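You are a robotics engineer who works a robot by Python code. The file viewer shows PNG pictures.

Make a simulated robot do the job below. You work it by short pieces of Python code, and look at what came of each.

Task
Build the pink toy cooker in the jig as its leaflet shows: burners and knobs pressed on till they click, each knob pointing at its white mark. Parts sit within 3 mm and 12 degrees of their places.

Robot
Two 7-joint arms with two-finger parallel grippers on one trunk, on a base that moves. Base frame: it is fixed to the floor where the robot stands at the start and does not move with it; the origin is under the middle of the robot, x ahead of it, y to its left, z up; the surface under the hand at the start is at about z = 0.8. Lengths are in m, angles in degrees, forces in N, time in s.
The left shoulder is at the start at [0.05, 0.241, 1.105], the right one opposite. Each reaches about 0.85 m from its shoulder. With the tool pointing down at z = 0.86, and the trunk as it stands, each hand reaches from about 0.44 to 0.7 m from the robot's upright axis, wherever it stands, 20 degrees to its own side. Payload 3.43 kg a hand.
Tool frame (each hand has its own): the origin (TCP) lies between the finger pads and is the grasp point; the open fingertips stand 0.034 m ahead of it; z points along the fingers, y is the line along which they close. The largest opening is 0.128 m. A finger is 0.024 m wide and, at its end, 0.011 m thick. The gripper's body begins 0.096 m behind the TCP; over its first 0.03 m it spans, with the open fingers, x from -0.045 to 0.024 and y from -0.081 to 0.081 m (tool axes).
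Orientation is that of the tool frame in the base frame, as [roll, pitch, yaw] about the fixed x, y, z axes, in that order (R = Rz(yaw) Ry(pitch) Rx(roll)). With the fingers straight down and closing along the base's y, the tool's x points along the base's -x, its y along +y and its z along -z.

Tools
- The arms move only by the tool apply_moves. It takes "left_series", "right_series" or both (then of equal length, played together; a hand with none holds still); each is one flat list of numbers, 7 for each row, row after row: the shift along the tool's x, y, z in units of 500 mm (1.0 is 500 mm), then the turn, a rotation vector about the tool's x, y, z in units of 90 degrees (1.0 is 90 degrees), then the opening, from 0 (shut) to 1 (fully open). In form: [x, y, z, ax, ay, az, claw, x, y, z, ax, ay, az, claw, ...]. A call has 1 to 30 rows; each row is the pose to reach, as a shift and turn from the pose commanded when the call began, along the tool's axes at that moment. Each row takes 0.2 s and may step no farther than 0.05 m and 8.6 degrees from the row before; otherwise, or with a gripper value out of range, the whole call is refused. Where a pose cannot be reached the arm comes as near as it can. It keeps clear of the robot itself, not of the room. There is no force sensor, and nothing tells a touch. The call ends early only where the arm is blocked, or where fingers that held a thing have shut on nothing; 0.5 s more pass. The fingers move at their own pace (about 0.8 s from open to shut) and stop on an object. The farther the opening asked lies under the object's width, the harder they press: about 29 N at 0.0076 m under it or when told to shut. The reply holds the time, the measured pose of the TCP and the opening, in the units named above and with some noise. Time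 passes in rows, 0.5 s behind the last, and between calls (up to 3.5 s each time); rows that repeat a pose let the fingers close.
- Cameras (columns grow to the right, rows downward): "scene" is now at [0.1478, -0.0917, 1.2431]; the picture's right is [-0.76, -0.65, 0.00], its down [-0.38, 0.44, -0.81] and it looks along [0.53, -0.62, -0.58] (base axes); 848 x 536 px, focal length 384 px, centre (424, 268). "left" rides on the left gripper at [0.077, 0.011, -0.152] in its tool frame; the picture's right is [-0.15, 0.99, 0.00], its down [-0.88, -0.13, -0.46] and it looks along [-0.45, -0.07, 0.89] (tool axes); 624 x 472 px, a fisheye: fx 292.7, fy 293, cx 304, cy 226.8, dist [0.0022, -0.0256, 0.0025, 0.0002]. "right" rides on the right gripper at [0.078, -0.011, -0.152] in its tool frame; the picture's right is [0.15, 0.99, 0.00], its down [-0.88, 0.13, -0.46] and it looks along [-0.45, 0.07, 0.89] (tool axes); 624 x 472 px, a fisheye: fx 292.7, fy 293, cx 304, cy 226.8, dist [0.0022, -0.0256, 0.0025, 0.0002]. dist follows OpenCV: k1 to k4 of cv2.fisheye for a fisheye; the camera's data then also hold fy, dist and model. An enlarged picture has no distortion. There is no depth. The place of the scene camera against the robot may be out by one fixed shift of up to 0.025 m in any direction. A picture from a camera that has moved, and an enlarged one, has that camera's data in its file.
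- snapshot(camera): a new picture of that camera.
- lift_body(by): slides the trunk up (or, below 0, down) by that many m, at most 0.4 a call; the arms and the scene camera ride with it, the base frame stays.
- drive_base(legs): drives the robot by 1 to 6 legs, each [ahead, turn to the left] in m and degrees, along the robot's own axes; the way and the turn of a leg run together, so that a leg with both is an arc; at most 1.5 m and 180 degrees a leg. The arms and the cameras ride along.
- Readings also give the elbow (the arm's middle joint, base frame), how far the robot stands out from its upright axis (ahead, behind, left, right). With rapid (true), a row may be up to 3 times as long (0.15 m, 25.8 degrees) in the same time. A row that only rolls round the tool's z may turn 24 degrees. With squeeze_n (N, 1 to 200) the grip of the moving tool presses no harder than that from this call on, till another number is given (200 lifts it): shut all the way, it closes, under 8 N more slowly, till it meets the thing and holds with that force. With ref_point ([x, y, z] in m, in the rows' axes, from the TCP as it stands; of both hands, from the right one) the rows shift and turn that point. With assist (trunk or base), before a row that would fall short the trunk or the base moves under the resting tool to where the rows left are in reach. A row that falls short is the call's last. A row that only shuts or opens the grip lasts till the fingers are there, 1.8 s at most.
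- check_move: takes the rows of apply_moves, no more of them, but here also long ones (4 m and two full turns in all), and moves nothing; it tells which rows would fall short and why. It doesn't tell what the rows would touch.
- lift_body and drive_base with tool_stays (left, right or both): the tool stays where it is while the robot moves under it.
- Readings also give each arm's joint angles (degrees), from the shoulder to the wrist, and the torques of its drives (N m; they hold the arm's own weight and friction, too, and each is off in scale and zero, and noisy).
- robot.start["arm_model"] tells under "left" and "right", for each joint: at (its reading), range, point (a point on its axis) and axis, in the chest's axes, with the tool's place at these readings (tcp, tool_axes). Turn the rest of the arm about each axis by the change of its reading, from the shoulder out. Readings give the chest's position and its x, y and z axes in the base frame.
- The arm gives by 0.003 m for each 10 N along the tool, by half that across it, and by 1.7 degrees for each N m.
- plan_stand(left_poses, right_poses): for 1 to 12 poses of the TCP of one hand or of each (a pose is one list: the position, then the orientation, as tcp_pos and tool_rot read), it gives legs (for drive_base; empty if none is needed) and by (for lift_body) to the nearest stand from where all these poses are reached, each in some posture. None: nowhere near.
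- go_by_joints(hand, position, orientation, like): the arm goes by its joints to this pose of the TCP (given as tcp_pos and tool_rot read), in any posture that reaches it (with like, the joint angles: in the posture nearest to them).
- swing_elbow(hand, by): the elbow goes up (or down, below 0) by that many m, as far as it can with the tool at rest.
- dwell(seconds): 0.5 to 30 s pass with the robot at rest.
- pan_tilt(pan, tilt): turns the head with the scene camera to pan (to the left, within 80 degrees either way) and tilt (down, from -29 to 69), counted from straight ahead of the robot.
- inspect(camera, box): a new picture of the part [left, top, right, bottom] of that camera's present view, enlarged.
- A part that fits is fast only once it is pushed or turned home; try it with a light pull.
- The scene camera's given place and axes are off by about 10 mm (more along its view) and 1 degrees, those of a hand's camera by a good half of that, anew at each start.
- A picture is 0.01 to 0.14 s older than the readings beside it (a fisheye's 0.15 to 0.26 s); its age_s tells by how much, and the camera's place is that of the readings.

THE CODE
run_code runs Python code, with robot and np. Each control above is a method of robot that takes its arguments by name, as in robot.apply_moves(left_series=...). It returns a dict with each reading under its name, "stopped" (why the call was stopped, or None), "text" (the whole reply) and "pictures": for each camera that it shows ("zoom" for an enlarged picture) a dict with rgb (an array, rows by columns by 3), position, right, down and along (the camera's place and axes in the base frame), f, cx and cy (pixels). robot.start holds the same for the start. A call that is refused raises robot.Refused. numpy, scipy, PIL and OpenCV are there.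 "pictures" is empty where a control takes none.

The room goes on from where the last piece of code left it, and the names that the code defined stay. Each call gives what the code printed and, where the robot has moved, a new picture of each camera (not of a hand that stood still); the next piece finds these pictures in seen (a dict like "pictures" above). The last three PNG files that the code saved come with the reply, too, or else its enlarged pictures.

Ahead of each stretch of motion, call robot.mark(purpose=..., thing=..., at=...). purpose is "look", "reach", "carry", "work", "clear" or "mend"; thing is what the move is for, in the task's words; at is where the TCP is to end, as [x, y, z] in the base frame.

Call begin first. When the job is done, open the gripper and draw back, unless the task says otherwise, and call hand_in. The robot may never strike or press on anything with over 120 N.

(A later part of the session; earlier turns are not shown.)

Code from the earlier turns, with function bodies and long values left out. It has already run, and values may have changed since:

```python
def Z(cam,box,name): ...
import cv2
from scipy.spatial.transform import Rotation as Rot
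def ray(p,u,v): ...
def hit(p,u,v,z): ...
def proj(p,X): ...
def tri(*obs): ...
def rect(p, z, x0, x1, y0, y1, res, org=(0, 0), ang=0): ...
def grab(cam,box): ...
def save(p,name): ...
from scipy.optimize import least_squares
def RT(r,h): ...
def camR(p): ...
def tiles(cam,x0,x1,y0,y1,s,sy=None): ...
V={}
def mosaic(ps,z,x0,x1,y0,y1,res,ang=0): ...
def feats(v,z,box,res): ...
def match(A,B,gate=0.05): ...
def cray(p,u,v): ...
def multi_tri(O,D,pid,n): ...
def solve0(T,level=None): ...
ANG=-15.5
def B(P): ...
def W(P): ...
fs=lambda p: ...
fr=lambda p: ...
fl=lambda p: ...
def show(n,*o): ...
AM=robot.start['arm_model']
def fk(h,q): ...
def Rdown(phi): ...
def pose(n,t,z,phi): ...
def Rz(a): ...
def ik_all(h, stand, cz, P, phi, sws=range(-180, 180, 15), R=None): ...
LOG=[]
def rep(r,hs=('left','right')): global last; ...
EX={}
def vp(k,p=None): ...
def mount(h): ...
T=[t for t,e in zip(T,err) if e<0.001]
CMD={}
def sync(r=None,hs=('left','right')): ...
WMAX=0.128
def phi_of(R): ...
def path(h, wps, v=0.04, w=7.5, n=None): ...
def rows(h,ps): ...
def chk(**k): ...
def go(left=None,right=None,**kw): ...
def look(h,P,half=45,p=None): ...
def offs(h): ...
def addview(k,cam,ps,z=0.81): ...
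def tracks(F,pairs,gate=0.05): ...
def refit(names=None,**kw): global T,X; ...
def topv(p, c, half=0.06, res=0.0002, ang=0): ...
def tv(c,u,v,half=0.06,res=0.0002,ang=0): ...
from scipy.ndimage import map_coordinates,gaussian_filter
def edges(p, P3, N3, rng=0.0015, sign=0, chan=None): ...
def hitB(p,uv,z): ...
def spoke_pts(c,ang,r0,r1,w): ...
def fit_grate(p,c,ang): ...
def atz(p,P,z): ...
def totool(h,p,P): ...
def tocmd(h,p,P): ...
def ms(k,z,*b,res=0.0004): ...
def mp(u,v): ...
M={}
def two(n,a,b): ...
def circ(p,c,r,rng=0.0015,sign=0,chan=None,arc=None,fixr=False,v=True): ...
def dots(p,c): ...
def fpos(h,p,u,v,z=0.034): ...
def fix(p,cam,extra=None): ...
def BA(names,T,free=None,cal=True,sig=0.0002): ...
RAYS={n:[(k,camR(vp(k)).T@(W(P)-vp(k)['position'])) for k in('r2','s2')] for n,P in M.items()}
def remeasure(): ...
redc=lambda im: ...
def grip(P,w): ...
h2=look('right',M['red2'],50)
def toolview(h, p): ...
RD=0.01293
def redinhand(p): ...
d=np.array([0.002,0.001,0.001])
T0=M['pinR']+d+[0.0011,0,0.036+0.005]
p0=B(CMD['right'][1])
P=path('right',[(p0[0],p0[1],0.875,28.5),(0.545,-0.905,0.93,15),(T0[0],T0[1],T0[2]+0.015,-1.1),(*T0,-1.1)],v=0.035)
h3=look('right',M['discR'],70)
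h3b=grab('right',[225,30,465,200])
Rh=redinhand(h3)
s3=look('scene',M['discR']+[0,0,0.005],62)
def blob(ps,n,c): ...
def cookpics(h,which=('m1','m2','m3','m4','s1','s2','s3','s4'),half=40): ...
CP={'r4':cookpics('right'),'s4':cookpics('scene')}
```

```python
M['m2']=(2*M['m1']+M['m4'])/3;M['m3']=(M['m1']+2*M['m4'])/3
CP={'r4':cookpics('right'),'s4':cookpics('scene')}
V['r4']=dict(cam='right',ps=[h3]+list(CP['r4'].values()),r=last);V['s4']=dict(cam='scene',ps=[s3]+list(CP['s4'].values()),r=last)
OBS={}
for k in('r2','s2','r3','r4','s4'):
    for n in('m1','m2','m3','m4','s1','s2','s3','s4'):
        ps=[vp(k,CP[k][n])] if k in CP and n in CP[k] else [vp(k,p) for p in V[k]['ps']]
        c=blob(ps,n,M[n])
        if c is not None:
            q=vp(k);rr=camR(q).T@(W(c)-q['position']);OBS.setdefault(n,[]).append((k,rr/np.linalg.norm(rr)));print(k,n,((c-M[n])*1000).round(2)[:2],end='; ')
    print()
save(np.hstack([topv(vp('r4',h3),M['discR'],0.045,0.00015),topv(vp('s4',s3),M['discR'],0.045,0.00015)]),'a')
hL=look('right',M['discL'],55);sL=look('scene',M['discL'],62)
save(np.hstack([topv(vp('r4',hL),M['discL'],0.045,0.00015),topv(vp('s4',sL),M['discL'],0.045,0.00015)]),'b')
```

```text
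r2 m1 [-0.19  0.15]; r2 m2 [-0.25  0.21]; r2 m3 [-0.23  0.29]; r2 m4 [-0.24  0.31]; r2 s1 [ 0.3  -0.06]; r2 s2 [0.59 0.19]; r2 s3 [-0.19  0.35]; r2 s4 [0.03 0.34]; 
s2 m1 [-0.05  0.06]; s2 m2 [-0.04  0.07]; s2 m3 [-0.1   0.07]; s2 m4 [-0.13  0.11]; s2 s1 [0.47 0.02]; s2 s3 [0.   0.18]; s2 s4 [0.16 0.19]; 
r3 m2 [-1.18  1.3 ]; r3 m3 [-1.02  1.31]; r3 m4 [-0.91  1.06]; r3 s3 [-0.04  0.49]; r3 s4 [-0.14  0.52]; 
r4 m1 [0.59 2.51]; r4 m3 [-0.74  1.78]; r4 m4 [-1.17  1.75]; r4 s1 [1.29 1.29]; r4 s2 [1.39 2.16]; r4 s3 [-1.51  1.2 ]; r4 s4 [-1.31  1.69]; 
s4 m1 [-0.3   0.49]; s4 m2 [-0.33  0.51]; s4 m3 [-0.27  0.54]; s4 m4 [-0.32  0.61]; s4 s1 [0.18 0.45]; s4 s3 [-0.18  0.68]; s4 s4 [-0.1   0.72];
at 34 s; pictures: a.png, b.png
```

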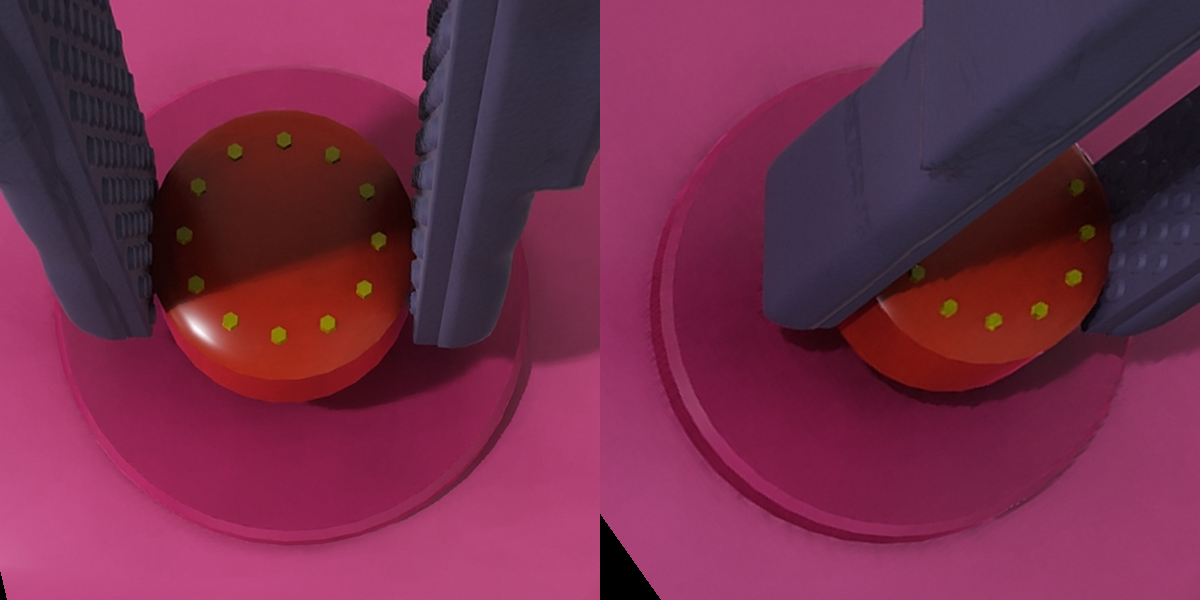

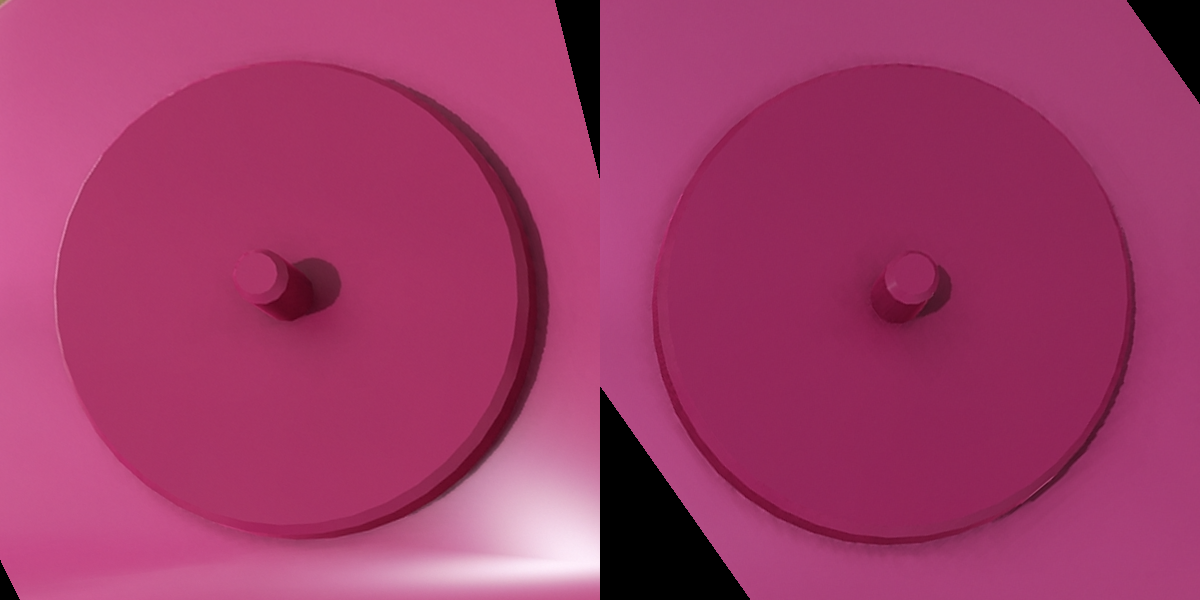

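```python
def cr(k,P):
    q=vp(k);rr=camR(q).T@(W(P)-q['position']);return (k,rr/np.linalg.norm(rr))
TT=dict(OBS)
for n in('pinL','pinR','p1','p2','p3','p4','discL','discR'):TT[n]=[(k,r/np.linalg.norm(r)) for k,r in RAYS[n]]
t_=lambda c,u,v:tv(c,u+.5,v+.5,0.045,0.00015)
TT['pinL']+=[cr('r4',t_(M['discL'],259,275.5)),cr('s4',t_(M['discL'],312.5,275.5))]
for i,(a,b) in enumerate([((367,190),(477,186)),((378.5,240),(488,231)),((364,288),(474,276.5)),((327.5,323),(440,310)),((279,335),(394,320.5)),((231,320.5),(349.5,307))]):
    TT['d%d'%i]=[cr('r4',t_(M['discR'],*a)),cr('s4',t_(M['discR'],*b))]
for i in '1234':
    for k in('r4','s4'):
        p=vp(k,CP[k]['m'+i]);dd=[-0.0003,0.0018,0] if k=='r4' else [0,0.0005,0]
        x=circ(p,M['p'+i]+dd-[0,0,0.0007],0.0032,rng=0.002,sign=-1,arc=(-0.2,1),v=False);print(k,i,x*1000)
        TT.setdefault('q'+i,[]).append(cr(k,np.r_[x[:2],M['p'+i][2]-0.0007]))
nm=['r2','s2','r3','r4','s4'];keys=list(TT)
T2=[t for t in [[o for o in t if o[0] in nm] for t in T] if len(t)>1]
Xc,err=BA(nm,[TT[k] for k in keys]*3+T2,free=['s2','r3','r4','s4','r2'],cal=False,sig=0.0001)
CM={k:B(x) for k,x in zip(keys,Xc)}
for k,e in zip(keys,err):print(k,(CM[k]*1000).round(2),round(e*1000,2))
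print({k:(EX[k]*1000).round(1) for k in nm})
def handpt(h,p,P):  # point given in the tool view -> bench, by the picture's fitted pose
    q=toolview(h,p);return B(p['position']+camR(p)@(camR(q).T@(W(P)-q['position'])))
print('dots centre',handpt('right',vp('r4'),Rh),'axis',handpt('right',vp('r4'),Rh+[0,0,-0.009]))
```

```text
r4 1 [ 385.0766 -700.6304    2.9993]
s4 1 [ 384.7548 -702.402     3.0194]
r4 2 [ 383.7601 -750.8843    3.0079]
s4 2 [ 383.7965 -752.5952    3.0384]
r4 3 [ 382.3705 -801.2456    3.0109]
s4 3 [ 382.8273 -802.7783    3.0369]
r4 4 [ 380.9816 -851.5434    3.0029]
s4 4 [ 381.8784 -852.9464    3.0168]
m1 [ 399.66 -702.56  836.85] 0.4
m2 [ 398.43 -752.76  836.9 ] 0.15
m3 [ 397.43 -802.87  836.98] 0.06
m4 [ 396.39 -852.99  836.94] 0.07
s1 [ 470.23 -647.83  829.67] 0.1
s2 [ 414.12 -646.57  829.28] 0.01
s3 [ 464.82 -910.56  829.98] 0.12
s4 [ 408.63 -909.43  830.03] 0.11
pinL [ 462.4  -722.06  858.44] 0.35
pinR [ 459.69 -836.34  858.64] 0.02
p1 [ 384.43 -702.46  842.58] 0.04
p2 [ 383.5  -752.5   842.55] 0.04
p3 [ 382.46 -802.74  842.54] 0.05
p4 [ 381.43 -852.97  842.51] 0.05
discL [ 462.45 -722.34  851.33] 0.01
discR [ 460.25 -836.62  850.6 ] 0.02
d0 [ 465.28 -847.21  874.8 ] 0.08
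d1 [ 458.81 -848.76  874.75] 0.02
d2 [ 452.49 -846.9   874.59] 0.03
d3 [ 447.81 -842.11  874.53] 0.07
d4 [ 446.34 -835.71  874.34] 0.01
d5 [ 448.21 -829.36  874.39] 0.03
q1 [ 384.83 -702.38  842.18] 0.01
q2 [ 383.79 -752.46  842.38] 0.03
q3 [ 382.73 -802.56  842.48] 0.01
q4 [ 381.68 -852.63  842.57] 0.02
{'r2': array([ 0.7,  0.2,  0. , -1.9,  1.2,  0.1]), 's2': array([-0.1, -0.5, -0.1, -0.7,  0.8,  1. ]), 'r3': array([ 0.5, -0.7,  0.2,  0.8, -1.4,  1.1]), 'r4': array([-0.6,  0. ,  0.4, -1.6,  0. , -6.9]), 's4': array([-0.1, -0.3, -0. , -0.4,  0.5,  0.9])}
dots centre [ 0.4596 -0.8358  0.8736] axis [ 0.4596 -0.8358  0.8646]
at 34 s; pictures: none, as the robot has not moved
```

```python
CM['pinR']=np.array([0.4599,-0.83635,0.8585]);CM['discR']=np.r_[CM['pinR'][:2],0.8512];CM['discL']=np.r_[CM['pinL'][:2],0.8512]
for i in '1234':CM['p'+i]=np.r_[(0.7*CM['q'+i]+0.3*CM['p'+i])[:2],0.8427]
for k in CM:
    if k in M:M[k]=CM[k]
def rel(h,ds,w=None):
    R,t,g=CMD[h];return [(R,t+W(np.array(d[:3])/1000.),g if len(d)<4 else d[3]/WMAX) for d in ds]
def pnp(h,which=('m1','m2','m3','m4','s1','s2','s3','s4')):
    ps=cookpics(h,which);ob=[]
    for n,p in ps.items():
        q=fix(p,h);c=blob([q],n,CM[n])
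        if c is not None:rr=camR(q).T@(W(c)-q['position']);ob.append((n,rr/np.linalg.norm(rr)))
    p=next(iter(ps.values()))
    def e(x):
        q=fix(p,h,x);return np.array([np.cross(camR(q)@r,W(CM[n])-q['position']) for n,r in ob]).reshape(-1,3)
    def f(x):
        a=e(x)/0.0001;n2=(a**2).sum(1)[:,None]+1e-12
        return np.r_[(a*np.sqrt(2*(np.sqrt(1+n2)-1)/n2)).ravel(),x/[.0015,.0015,.0015,.004,.004,.006]]
    x=least_squares(f,np.zeros(6),x_scale=0.01).x
    print('pnp',h,{n:round(float(np.linalg.norm(a))*1000,2) for (n,_),a in zip(ob,e(x))},(x*1000).round(1));return x
P=rel('right',[(0.6,-0.5,-3),(0.6,-0.5,-6),(0.6,-0.5,-9),(0.6,-0.5,-13),(0.6,-0.5,-17),(0.6,-0.5,-21)])
robot.mark(purpose='work',thing='red burner',at=list(P[3][1]))
r=go(right=P)
ex=pnp('right');h4=look('right',M['discR'],70);Rh=redinhand(h4);print('dots centre',handpt('right',fix(h4,'right',ex),Rh),'tcp',handpt('right',fix(h4,'right',ex),np.zeros(3)))
save(h4,'a');save(look('scene',M['discR']+[0,0,0.005],62),'b')
```

```text
t 35.8 stopped None base [ 0.1049 -0.4525] -5.3 chest z 1.1651 out [0.466, 0.28, 0.532, 0.538]
  right [ 0.462  -0.835   0.8894] [180.0, 0.2] phi -1.2 w 0.0344 elbow [ 0.2567 -0.9378  1.3218] q [-37.9, 132.8, 11.2, 115.7, 111.5, -47.5, 32.2] tq [0.72, 3.47, 0.04, -1.45, -0.67, 1.44, 0.03]
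  meas-cmd mm [-1.4  1.1  9.6] deg [ 0.  -0.2  0.1]
pnp right {'m1': 0.08, 'm3': 0.02, 'm4': 0.03, 's2': 0.11, 's3': 0.03, 's4': 0.01} [ 0.9 -0.8  0.2  1.  -4.   3. ]
dots 12 [-0.4  -0.01 12.99] ang -0.3 r/h 0.07314
dots 12 [-0.78 -0.06 12.93] ang -0.3 r/h 0.07314
in hand [-0.0008 -0.0001 -0.0272]
dots centre [ 0.4608 -0.8362  0.8623] tcp [ 0.4615 -0.836   0.8895]
at 36 s; pictures: scene, right, a.png, b.png
```

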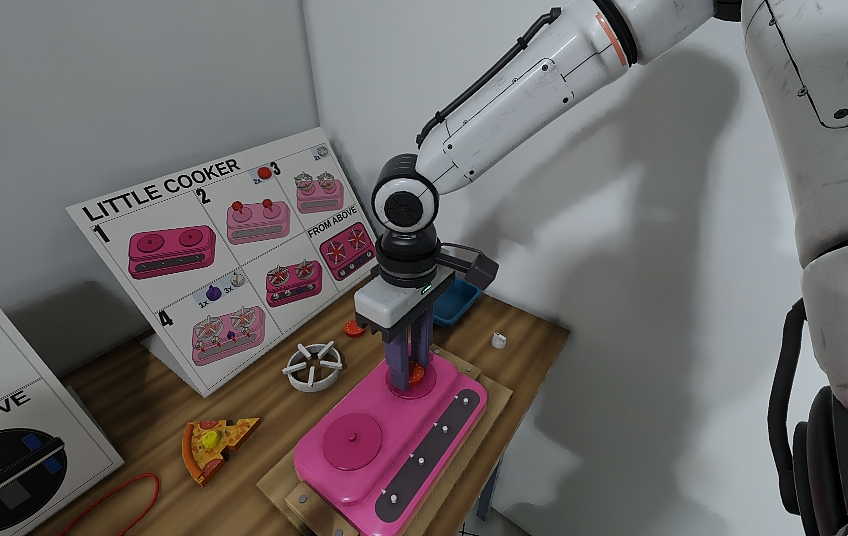

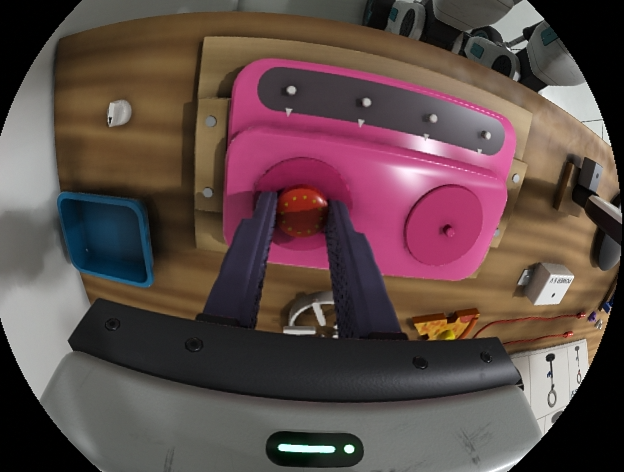

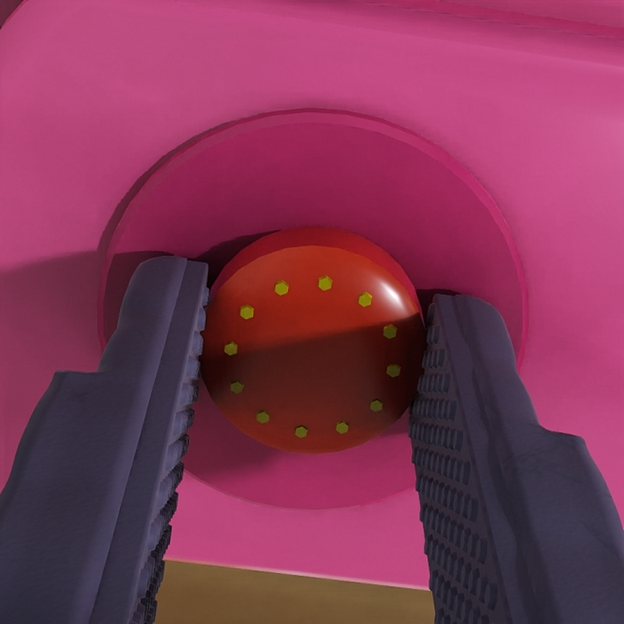

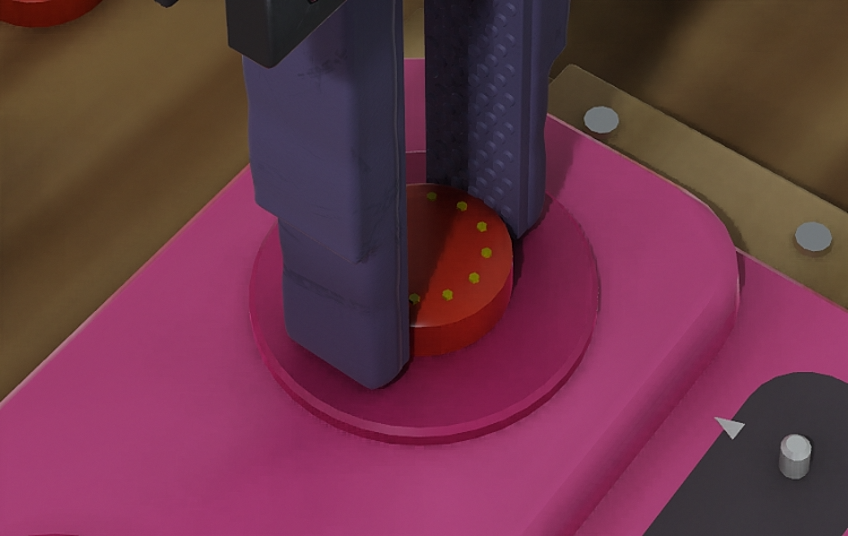

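```python
exs=pnp('scene');s5=fix(look('scene',M['discR']+[0,0,0.005],62),'scene',exs);H4=fix(h4,'right',ex)
def stereo(a,b):
    D=np.array([W(P)-p['position'] for p,P in(a,b)]);D/=np.linalg.norm(D,axis=1)[:,None]
    Xx,e=multi_tri(np.array([a[0]['position'],b[0]['position']]),D,np.array([0,0]),1);print('stereo',(B(Xx[0])*1000).round(2),(np.linalg.norm(e[0])*1000).round(2));return B(Xx[0])
c=np.array([0.46,-0.8363,0.863]);D1=stereo((s5,np.r_[dots(s5,c)[:2],c[2]]),(H4,np.r_[dots(H4,c)[:2],c[2]]))
p=fix(look('scene',M['red1'],62),'scene',exs);x=dots(p,M['red1'])
for dz in(0,0.0005,0.001):circ(p,np.r_[x[:2],M['red1'][2]-dz],0.018,sign=-1,chan=redc,arc=(0.1,1))
for dz in(0.008,0.009,0.010):circ(p,np.r_[x[:2],M['red1'][2]-dz],0.018,sign=-1,chan=redc,arc=(-1,-0.1))
def force(h,r1,r0):
    q=np.array(r1[h+'_joint angles'],float);J=np.array([(fk(h,q+np.eye(7)[i]*0.1)[1]-fk(h,q)[1])/np.radians(0.1) for i in range(7)])
    f=-np.linalg.lstsq(J,np.array(r1[h+'_joint torques'])-r0[h+'_joint torques'],rcond=None)[0];print('force on tool',B(np.array(r1['chest axes']).T@f).round(1))
force('right',LOG[-1],LOG[-2]);FREE=LOG[-2]
save(cv2.resize(s5['rgb'][150:420,280:620],None,fx=3,fy=3,interpolation=cv2.INTER_CUBIC),'a')
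```

```text
pnp scene {'m1': 0.13, 'm2': 0.05, 'm3': 0.02, 'm4': 0.05, 's1': 0.04, 's3': 0.02, 's4': 0.02} [ 0.  -0.7  0.  -1.   0.5  1.2]
dots 7 [ 460.69 -836.84   12.88] ang -1.6 r/h 0.03036
dots 12 [ 460.52 -836.19   12.89] ang -1.6 r/h 0.07327
stereo [ 460.17 -836.23  863.92] 0.06
dots 8 [ 624.96 -893.03   12.92] ang -7.5 r/h 0.02693
circle [ 623.37 -892.21   18.17] res 0.000125 r/h 0.03788
circle [ 623.01 -891.73   18.57] res 5.8e-05 r/h 0.03868
circle [ 623.34 -892.07   18.62] res 4.3e-05 r/h 0.03874
circle [ 625.76 -893.69   18.66] res 0.000229 r/h 0.03827
circle [ 623.32 -891.55   17.91] res 4.1e-05 r/h 0.03665
circle [ 624.06 -892.19   17.91] res 2.8e-05 r/h 0.03658
force on tool [-7.3 -0.9 31. ]
at 36 s; pictures: a.png
```

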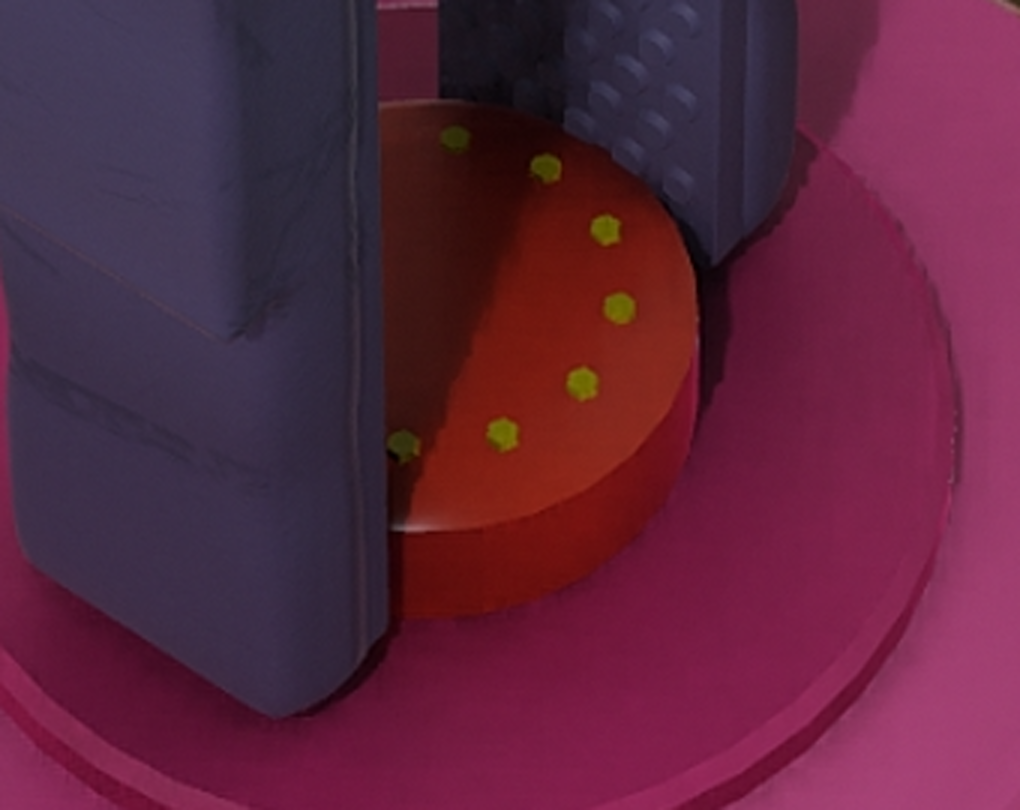

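```python
def zaxis(p,x,z,axis):
    cam=B(p['position']);d=np.r_[x[:2],z]-cam;s=(axis[:2]-cam[:2])@d[:2]/(d[:2]@d[:2]);P=cam+s*d;return (P*1000).round(2)
rb=lambda im:((im[...,0]-im[...,2])/(im.sum(2)+10))[...,None]*255
x=circ(s5,np.r_[CM['pinR'][:2],0.852],0.0179,sign=-1,chan=rb,arc=(-1,-0.2),fixr=True);print('bottom',zaxis(s5,x,0.852,CM['pinR']))
x=circ(H4,np.r_[CM['pinR'][:2],0.852],0.0179,sign=-1,chan=rb,arc=(-1,-0.4),fixr=True);print('bottom',zaxis(H4,x,0.852,CM['pinR']))
def draw(p,circs,scale=2,crop=None):
    im=cv2.resize(p['rgb'],None,fx=scale,fy=scale,interpolation=cv2.INTER_CUBIC);im=np.clip(im*1.4,0,255).astype(np.uint8)
    for c,r in circs:
        for a in np.radians(np.arange(0,360,10 if r>0.01 else 30)):
            u,v=proj(p,W(np.array(c)+r*np.array([np.cos(a),np.sin(a),0])));cv2.circle(im,(int(round((u+.5)*scale-.5)),int(round((v+.5)*scale-.5))),1,(0,255,0),-1)
    return im if crop is None else im[crop[1]*scale:crop[3]*scale,crop[0]*scale:crop[2]*scale]
ax=CM['pinR'][:2];save(draw(s5,[((*ax,0.852),0.0179),((*ax,0.852),0.0342)],3,(230,100,620,460)),'a')
ax=CM['pinL'][:2];save(draw(vp('s4',sL),[((*ax,0.852),0.0042),((*ax,0.852),0.0342)],3,(210,80,640,480)),'b')
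```

```text
circle [ 460.54 -836.55   17.9 ] res 4.3e-05 r/h 0.04113
bottom [ 460.22 -836.11  852.69]
circle [ 460.23 -836.43   17.9 ] res 0.000119 r/h 0.09578
bottom [ 459.91 -836.47  852.75]
at 36 s; pictures: a.png, b.png
```

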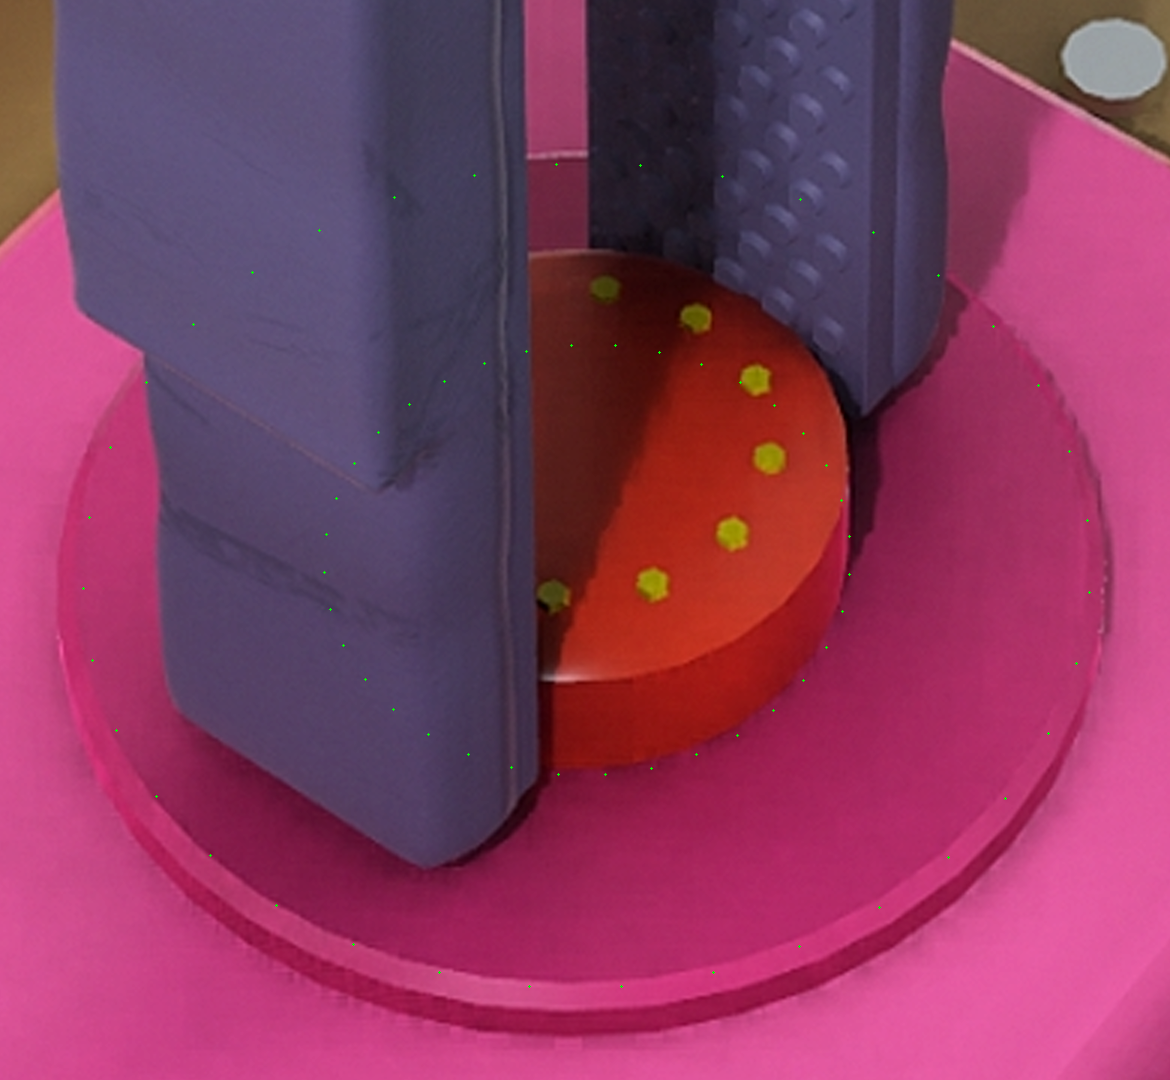

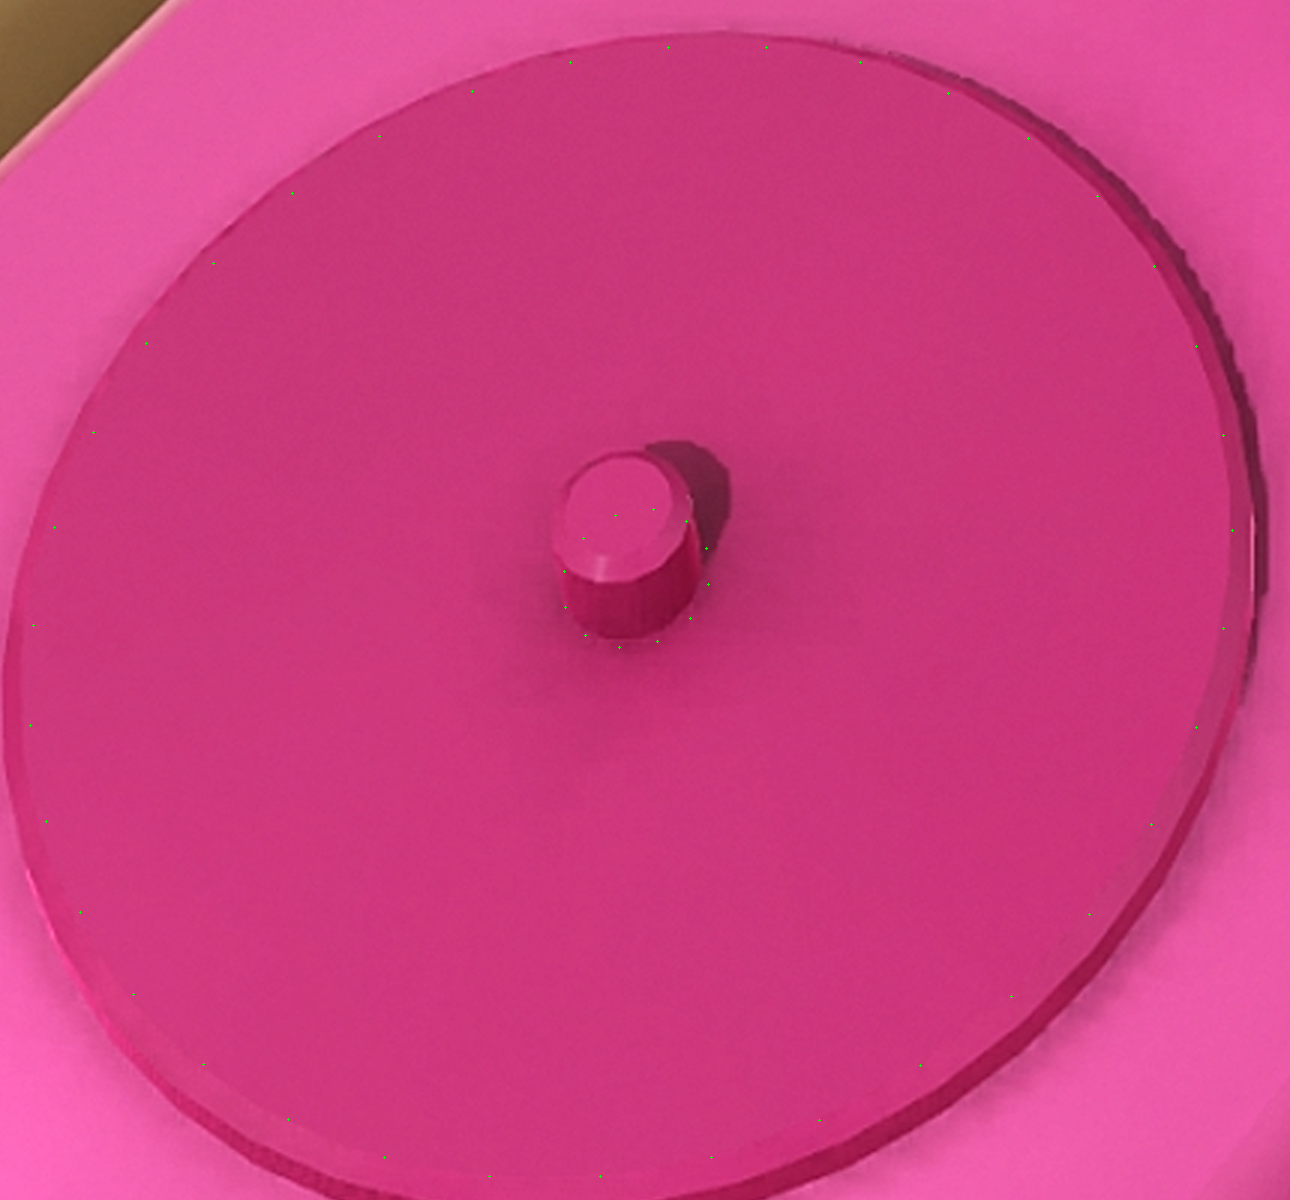

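```python
P=rel('right',[(-0.3,0,6),(-0.6,0,10.5),(-0.6,0,12.4)])
robot.mark(purpose='work',thing='red burner',at=list(P[-1][1]))
r=go(right=P);force('right',LOG[-1],FREE)
def redstate(n):
    ex=pnp('right');h=look('right',M['disc'+n],70);Rh=redinhand(h);H=fix(h,'right',ex);D=handpt('right',H,Rh);print('dots centre',D,'pin',CM['pin'+n],'tcp',handpt('right',H,np.zeros(3)),'cmd',B(CMD['right'][1]))
    s=fix(look('scene',M['disc'+n]+[0,0,0.005],62),'scene',pnp('scene'));z=D[2]-0.0103
    for p in(s,H):
        x=circ(p,np.r_[D[:2],z],0.0179,sign=-1,chan=rb,arc=(-1,-0.3),fixr=True,v=False);print('bottom at',z.round(4),(x*1000).round(2),'on axis',zaxis(p,x,z,CM['pin'+n]))
    save(h,'a');save(s,'b');return D,H,s
D,H,s=redstate('R')
```

```text
t 36.7 stopped None base [ 0.105  -0.4525] -5.3 chest z 1.1649 out [0.468, 0.28, 0.531, 0.54]
  right [ 0.4621 -0.8351  0.8894] [179.9, 0.1] phi -1.1 w 0.0348 elbow [ 0.2569 -0.9356  1.3224] q [-37.3, 132.7, 11.0, 116.1, 111.4, -47.8, 32.4] tq [11.49, 5.31, 3.71, -3.37, -0.37, -0.26, -0.04]
  meas-cmd mm [-0.8  1.  -2.8] deg [-0.1 -0.1 -0. ]
force on tool [ 0.6  3.4 -5.3]
pnp right {'m1': 0.1, 'm3': 0.05, 'm4': 0.09, 's2': 0.09, 's3': 0.03, 's4': 0.01} [ 0.1 -0.3  0.7  1.4 -3.3  0.6]
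dots 12 [-0.41  0.01 12.99] ang -0.5 r/h 0.07314
dots 12 [-0.79 -0.05 12.93] ang -0.5 r/h 0.07313
in hand [-0.0008 -0.     -0.0272]
dots centre [ 0.4608 -0.8362  0.8623] pin [ 0.4599 -0.8364  0.8585] tcp [ 0.4615 -0.836   0.8895] cmd [ 0.4629 -0.8361  0.8922]
pnp scene {'m1': 0.13, 'm2': 0.07, 'm3': 0.05, 'm4': 0.03, 's1': 0.03, 's3': 0.01, 's4': 0.01} [-0.1 -0.6  0.  -1.   0.5  1. ]
bottom at 0.852 [ 460.52 -836.54   17.9 ] on axis [ 460.21 -836.12  852.7 ]
bottom at 0.852 [ 460.15 -836.38   17.9 ] on axis [ 459.91 -836.4   852.59]
at 37 s; pictures: scene, a.png, b.png
```

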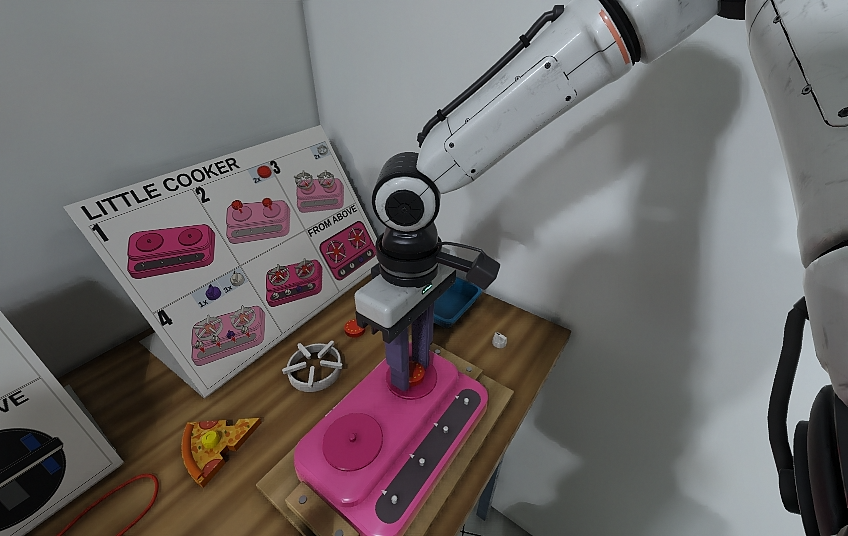

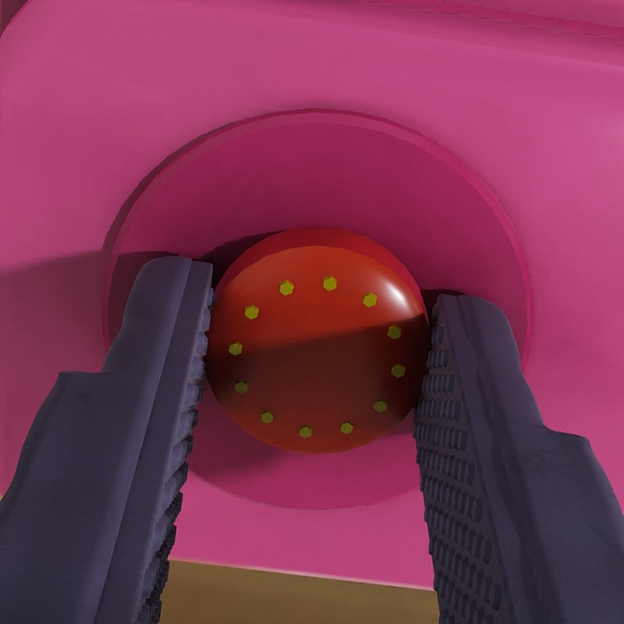

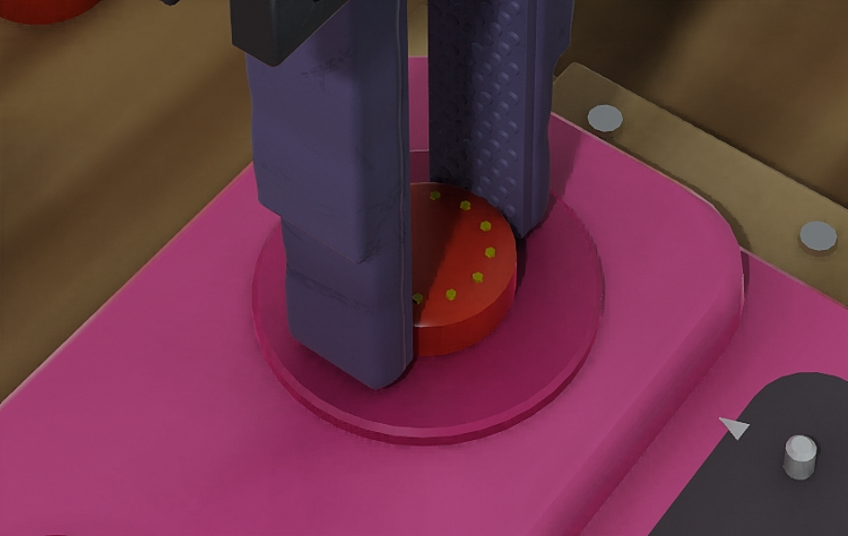

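```python
def release(h,w):
    robot.mark(purpose='clear',thing=THING,at=list(CMD[h][1]));return go(**{h:rel(h,[(0,0,0,w)])})
def opened(h,w,wps,**k):
    g=CMD[h][2];CMD[h][2]=w/WMAX;P=rel(h,[(0,0,0)])+path(h,wps,**k);CMD[h][2]=g;return P
p0=B(CMD['right'][1]);c=M['red1']+[0.002,0.001,0]
P=opened('right',0.05,[(p0[0],p0[1],0.915,-1.1),(0.55,-0.866,0.935,-4),(c[0],c[1],0.885,-7.4),(c[0],c[1],0.868,-7.4)],v=0.035)
robot.mark(purpose='reach',thing='red burner',at=list(W([c[0],c[1],0.837])))
r=go(right=P)
h1=look('right',M['red1'],60);save(h1,'a');Rh=redinhand(h1)
```

```text
t 39.4 stopped None base [ 0.105  -0.4525] -5.3 chest z 1.165 out [0.601, 0.28, 0.53, 0.477]
  right [ 0.623  -0.891   0.8666] [180.0, 0.1] phi -7.2 w 0.0503 elbow [ 0.3648 -0.8881  1.2535] q [-66.4, 146.0, 25.4, 67.2, 134.8, -56.9, 9.5] tq [15.03, 2.41, 2.88, -3.57, -0.02, 0.08, 0.04]
  meas-cmd mm [-3.   0.4 -1.4] deg [-0.  -0.1 -0.2]
dots 9 [-12.82  -1.61  11.02] ang -0.3 r/h 0.06205
dots 12 [-0.98  0.   12.94] ang -0.3 r/h 0.06209
in hand [-0.001  -0.     -0.0586]
at 39 s; pictures: scene, right, a.png
```

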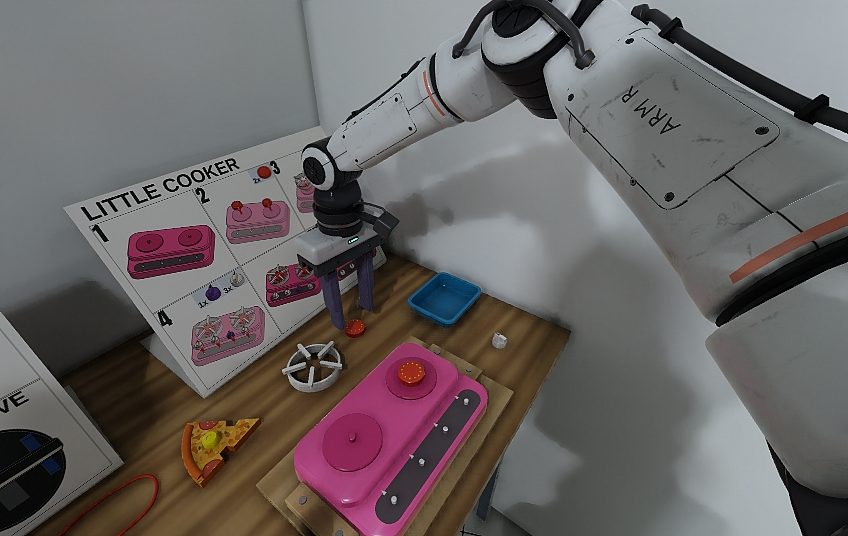

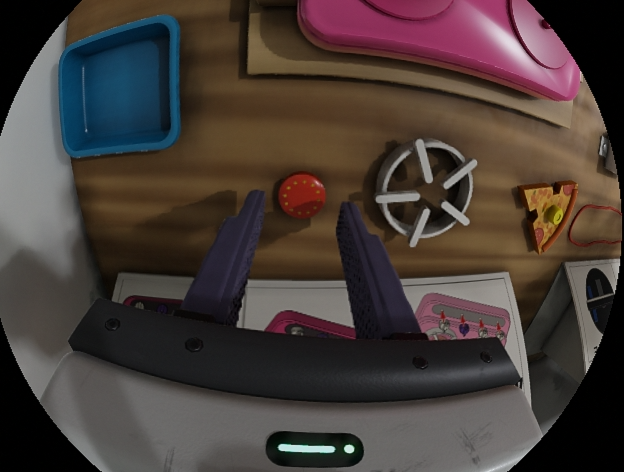

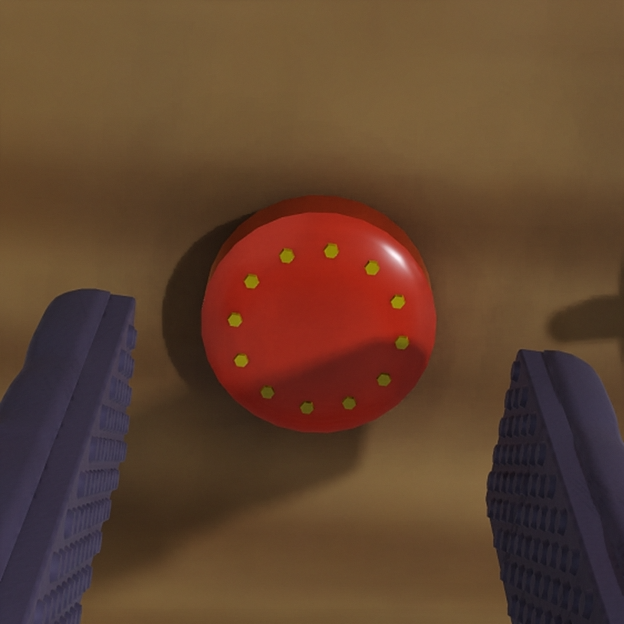

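```python
gp=fr(look('right',(0.615,-0.792,0.82),70));xg=fit_grate(gp,(0.6145,-0.792,0.8215),-12);save(topv(gp,np.r_[xg[:2],0.8215]),'c')
P=grip(rel('right',[(-0.4,0,-10),(-0.8,0,-23),(-0.8,0,-31.4)]),0.02);chk(right=P)
robot.mark(purpose='reach',thing='red burner',at=list(P[-1][1]))
r=go(right=P);Rh=redinhand(look('right',M['red1'],50))
assert r['stopped'] is None and 0.031<r['right_gripper_width']<0.038 and np.linalg.norm(Rh-[0,0,-0.027])<0.003
T0=np.r_[CM['pinL'][:2],0.8995]+[0.0018-Rh[0],0.0003,0];p0=B(CMD['right'][1])
P=path('right',[(p0[0],p0[1],0.875,-7.4),(0.555,-0.82,0.935,-4),(T0[0],T0[1],T0[2]+0.015,-1.2),(*T0,-1.2)],v=0.035);chk(right=P)
robot.mark(purpose='carry',thing='red burner',at=list(P[-1][1]))
r=go(right=P);FREE=LOG[-1];D,H,s=redstate('L')
```

```text
grate [ 615.08 -793.34  -11.98   13.95   42.78    3.09] res 3.4e-05 cam [ 0.5442 -0.8924  1.0157] R/h 0.23613709125673873
right hand would fall short: row 2, 3, 4 (row 2: joint 1, 2 at its end (1 is at the shoulder); short by 0.014 m and 0.0 degrees; another posture of the arm reaches the last pose; with assist the robot looks for a place from which the rows are in reach)
t 40.1 stopped None base [ 0.105  -0.4525] -5.3 chest z 1.1647 out [0.599, 0.28, 0.531, 0.474]
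  right [ 0.6226 -0.8916  0.8585] [180.0, 0.1] phi -7.2 w 0.0503 elbow [ 0.3653 -0.8827  1.2541] q [-66.5, 146.7, 23.5, 67.7, 136.4, -55.0, 8.9] tq [15.15, 2.63, 3.04, -3.73, 0.0, -0.11, -0.02]
  meas-cmd mm [-2.6 -0.2 21.9] deg [-0.  -0.1 -0.2]
dots 12 [-6.94  0.17 11.59] ang -0.2 r/h 0.06528
dots 12 [ 1.61  1.45 12.93] ang -0.2 r/h 0.0653
in hand [ 0.0016  0.0014 -0.0484]
Traceback (most recent call last):
  File "code41", line 6, in <module>
    assert r['stopped'] is None and 0.031<r['right_gripper_width']<0.038 and np.linalg.norm(Rh-[0,0,-0.027])<0.003
           ^^^^^^^^^^^^^^^^^^^^^^^^^^^^^^^^^^^^^^^^^^^^^^^^^^^^^^^^^^^^^^^^^^^^^^^^^^^^^^^^^^^^^^^^^^^^^^^^^^^^^^^
AssertionError
at 40 s; pictures: scene, right, c.png
```

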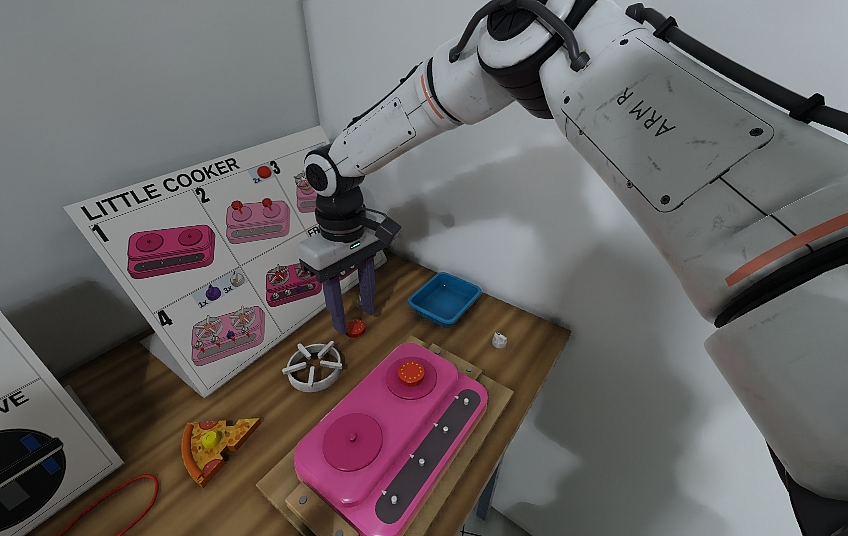

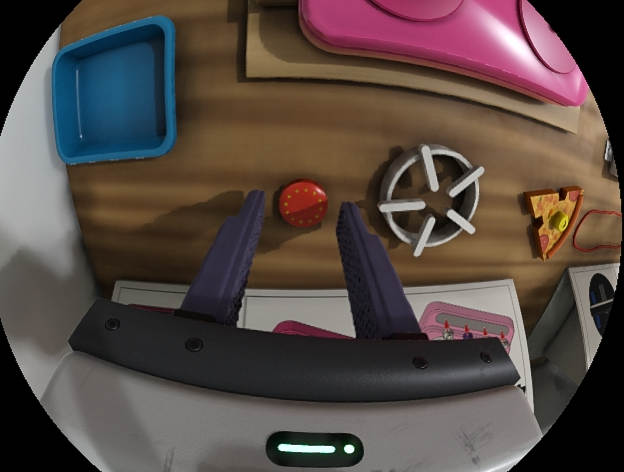

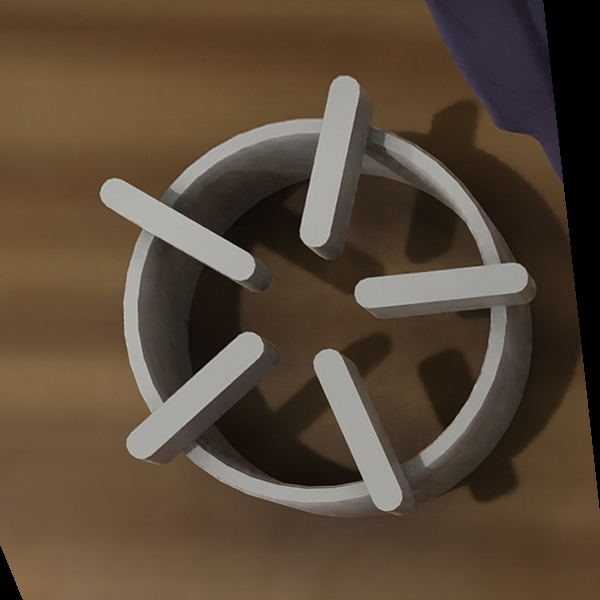

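```python
print(last['text'].split('time:')[0],last['text'][-400:])
def stand(r=None):
    r=r or last;return (*B(r['robot x, y, heading'][:2]),r['robot x, y, heading'][2]-ANG)
def ik_br(h,st,cz,P,phi,q0,sw):
    Rc=Rz(st[2]);c=np.array([st[0],st[1],cz]);Rt=Rc.T@Rz(-ANG)@Rdown(phi);pt=Rc.T@(np.array(P)-c)
    m=AM[h];pp=np.array(m['point']);S=pp[1];l1=np.linalg.norm(pp[3]-S);l2=np.linalg.norm(pp[5]-pp[3])
    Wr=pt-0.236*Rt[:,2];d=np.linalg.norm(Wr-S);u=(Wr-S)/d
    if d>l1+l2:return None
    a=(l1*l1-l2*l2+d*d)/(2*d);r=np.sqrt(l1*l1-a*a);dn=np.array([0,0,-1.])+u*u[2];dn/=np.linalg.norm(dn);ou=np.cross(u,dn)*(1 if h=='left' else -1)
    E=S+a*u+r*(np.cos(np.radians(sw))*dn+np.sin(np.radians(sw))*ou);lo,hi=np.array(m['range']).T
    if q0[1]>90:lo[1]=90
    else:hi[1]=90
    def f(q):
        R_,t_,p_=fk(h,q);return np.r_[t_-pt,0.2*Rot.from_matrix(R_@Rt.T).as_rotvec(),0.03*(p_[3]-E)]
    s=least_squares(f,q0,bounds=(lo,hi),max_nfev=60)
    return s.x if np.abs(s.fun[:6]).max()<0.0005 else None
st=stand()
for nm_,P_,phi in[('red1',(0.624,-0.892,0.836),-7),('pinL',(0.462,-0.722,0.878),0),('gr1',(0.61,-0.792,0.838),-12),('kb',(0.654,-0.948,0.845),-18)]:
    for cz in(1.14,1.11,1.08,1.05,1.02):
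        q=ik_br('right',st,cz,P_,phi,[-60,135,25,80,120,-55,10],125);print(nm_,cz,None if q is None else q.round(0))
q1=np.array(last['right_joint angles'])
def jpath(h,st,cz,q1,q2): return np.array([Rz(st[2])@fk(h,q1+(q2-q1)*s)[1]+[st[0],st[1],cz] for s in np.linspace(0,1,9)])
q2=ik_br('right',st,1.165,(0.624,-0.892,0.88),-7,[80,40,-90,70,90,-80,10],90);print(q2,jpath('right',st,1.165,q1,q2))
```

```text
e shoulder); short by 0.014 m and 0.0 degrees)
right joints allow a turn about the tool's z of: [160.0, -180.0]
trunk travel left (down, up): [-0.336, 0.065]
robot x, y, heading: [-0.0197, -0.4641, -20.8]
stands out: [0.599, 0.28, 0.531, 0.474]
chest position: [-0.02, -0.4664, 1.1647]
chest axes: [[0.935, -0.3546, 0.0001], [0.3546, 0.935, -0.0002], [0.0, 0.0002, 1.0]]
head pan, tilt: [-49.7, 35.7]
red1 1.14 None
red1 1.11 [-66. 142.  34.  67. 127. -63.  12.]
red1 1.08 [-66. 138.  42.  68. 120. -70.  15.]
red1 1.05 [-62. 139.  42.  68. 121. -73.  14.]
red1 1.02 [-59. 139.  41.  67. 123. -76.  14.]
pinL 1.14 [-51. 136.  37. 122. 103. -57.  56.]
pinL 1.11 [-46. 136.  37. 122. 109. -60.  53.]
pinL 1.08 [-41. 136.  37. 122. 114. -63.  50.]
pinL 1.05 [-36. 136.  38. 121. 118. -66.  48.]
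pinL 1.02 [-32. 136.  38. 119. 123. -70.  46.]
gr1 1.14 None
gr1 1.11 [-66. 144.  43.  82. 116. -63.  37.]
gr1 1.08 [-63. 143.  44.  82. 117. -67.  37.]
gr1 1.05 [-59. 143.  44.  82. 119. -70.  36.]
gr1 1.02 [-56. 143.  44.  81. 122. -73.  35.]
kb 1.14 None
kb 1.11 None
kb 1.08 None
kb 1.05 None
kb 1.02 [-66. 145.  39.  43. 130. -82.   9.]
[ 83.223   49.097  -87.7693  66.9528  87.0486 -85.599   19.5746] [[ 0.621  -0.8893  0.8579]
 [ 0.5692 -1.0559  0.9526]
 [ 0.4719 -1.1586  0.9844]
 [ 0.3882 -1.1929  0.9478]
 [ 0.359  -1.1682  0.8751]
 [ 0.3903 -1.1037  0.8108]
 [ 0.4614 -1.0228  0.7858]
 [ 0.5454 -0.9473  0.8098]
 [ 0.624  -0.892   0.88  ]]
at 40 s; pictures: none, as the robot has not moved
```

```python
def chk(**k):
    t=robot.check_move(**{h+'_series':rows(h,ps) for h,ps in k.items()})['text'];print(t);assert t.startswith('every row is in reach')
robot.mark(purpose='reach',thing='red burner',at=list(W([0.624,-0.892,0.837])))
rep(robot.lift_body(by=-0.07,tool_stays='both'))
def resync(hs=('left','right')):
    for h in hs:
        R,t=RT(last,h);CMD[h]=[Rdown(phi_of(R)),t,CMD[h][2]]
resync();CMD['right'][2]=0.05/WMAX
def redinhand(p,z=-0.028):
    q=toolview('right',p)
    for _ in range(3):
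        x=dots(q,(0,0,z));z2=q['position'][2]-RD/x[2]*(q['position'][2]-z);P=atz(q,np.r_[x[:2],z],z2);ok=abs(z-z2)<0.002;z=z2
        if ok:break
    print('in hand',P);return P
h1=look('right',M['red1'],60);save(h1,'a');Rh=redinhand(h1,-0.05)
```

```text
t 41.7 stopped None base [ 0.105  -0.4525] -5.3 chest z 1.096 out [0.599, 0.28, 0.517, 0.477]
  left [ 0.5478 -0.2552  1.091 ] [179.8, 0.2] phi -0.5 w 0.0799 elbow [ 0.395  -0.0254  1.2073] q [119.3, 46.6, -86.2, 96.2, -66.2, 112.0, -120.4] tq [11.83, -0.26, 6.39, -0.47, -0.02, 0.14, -0.14]
  right [ 0.6224 -0.891   0.8589] [180.0, 0.2] phi -7.2 w 0.0503 elbow [ 0.3498 -0.8864  1.2198] q [-57.5, 146.1, 23.1, 69.5, 136.9, -62.4, 9.0] tq [14.43, 3.79, 3.1, -4.03, 0.09, -0.04, -0.02]
dots 12 [ 2.55  1.04 13.  ] ang -0.3 r/h 0.06511
in hand [ 0.0021  0.001  -0.049 ]
at 42 s; pictures: scene, a.png
```

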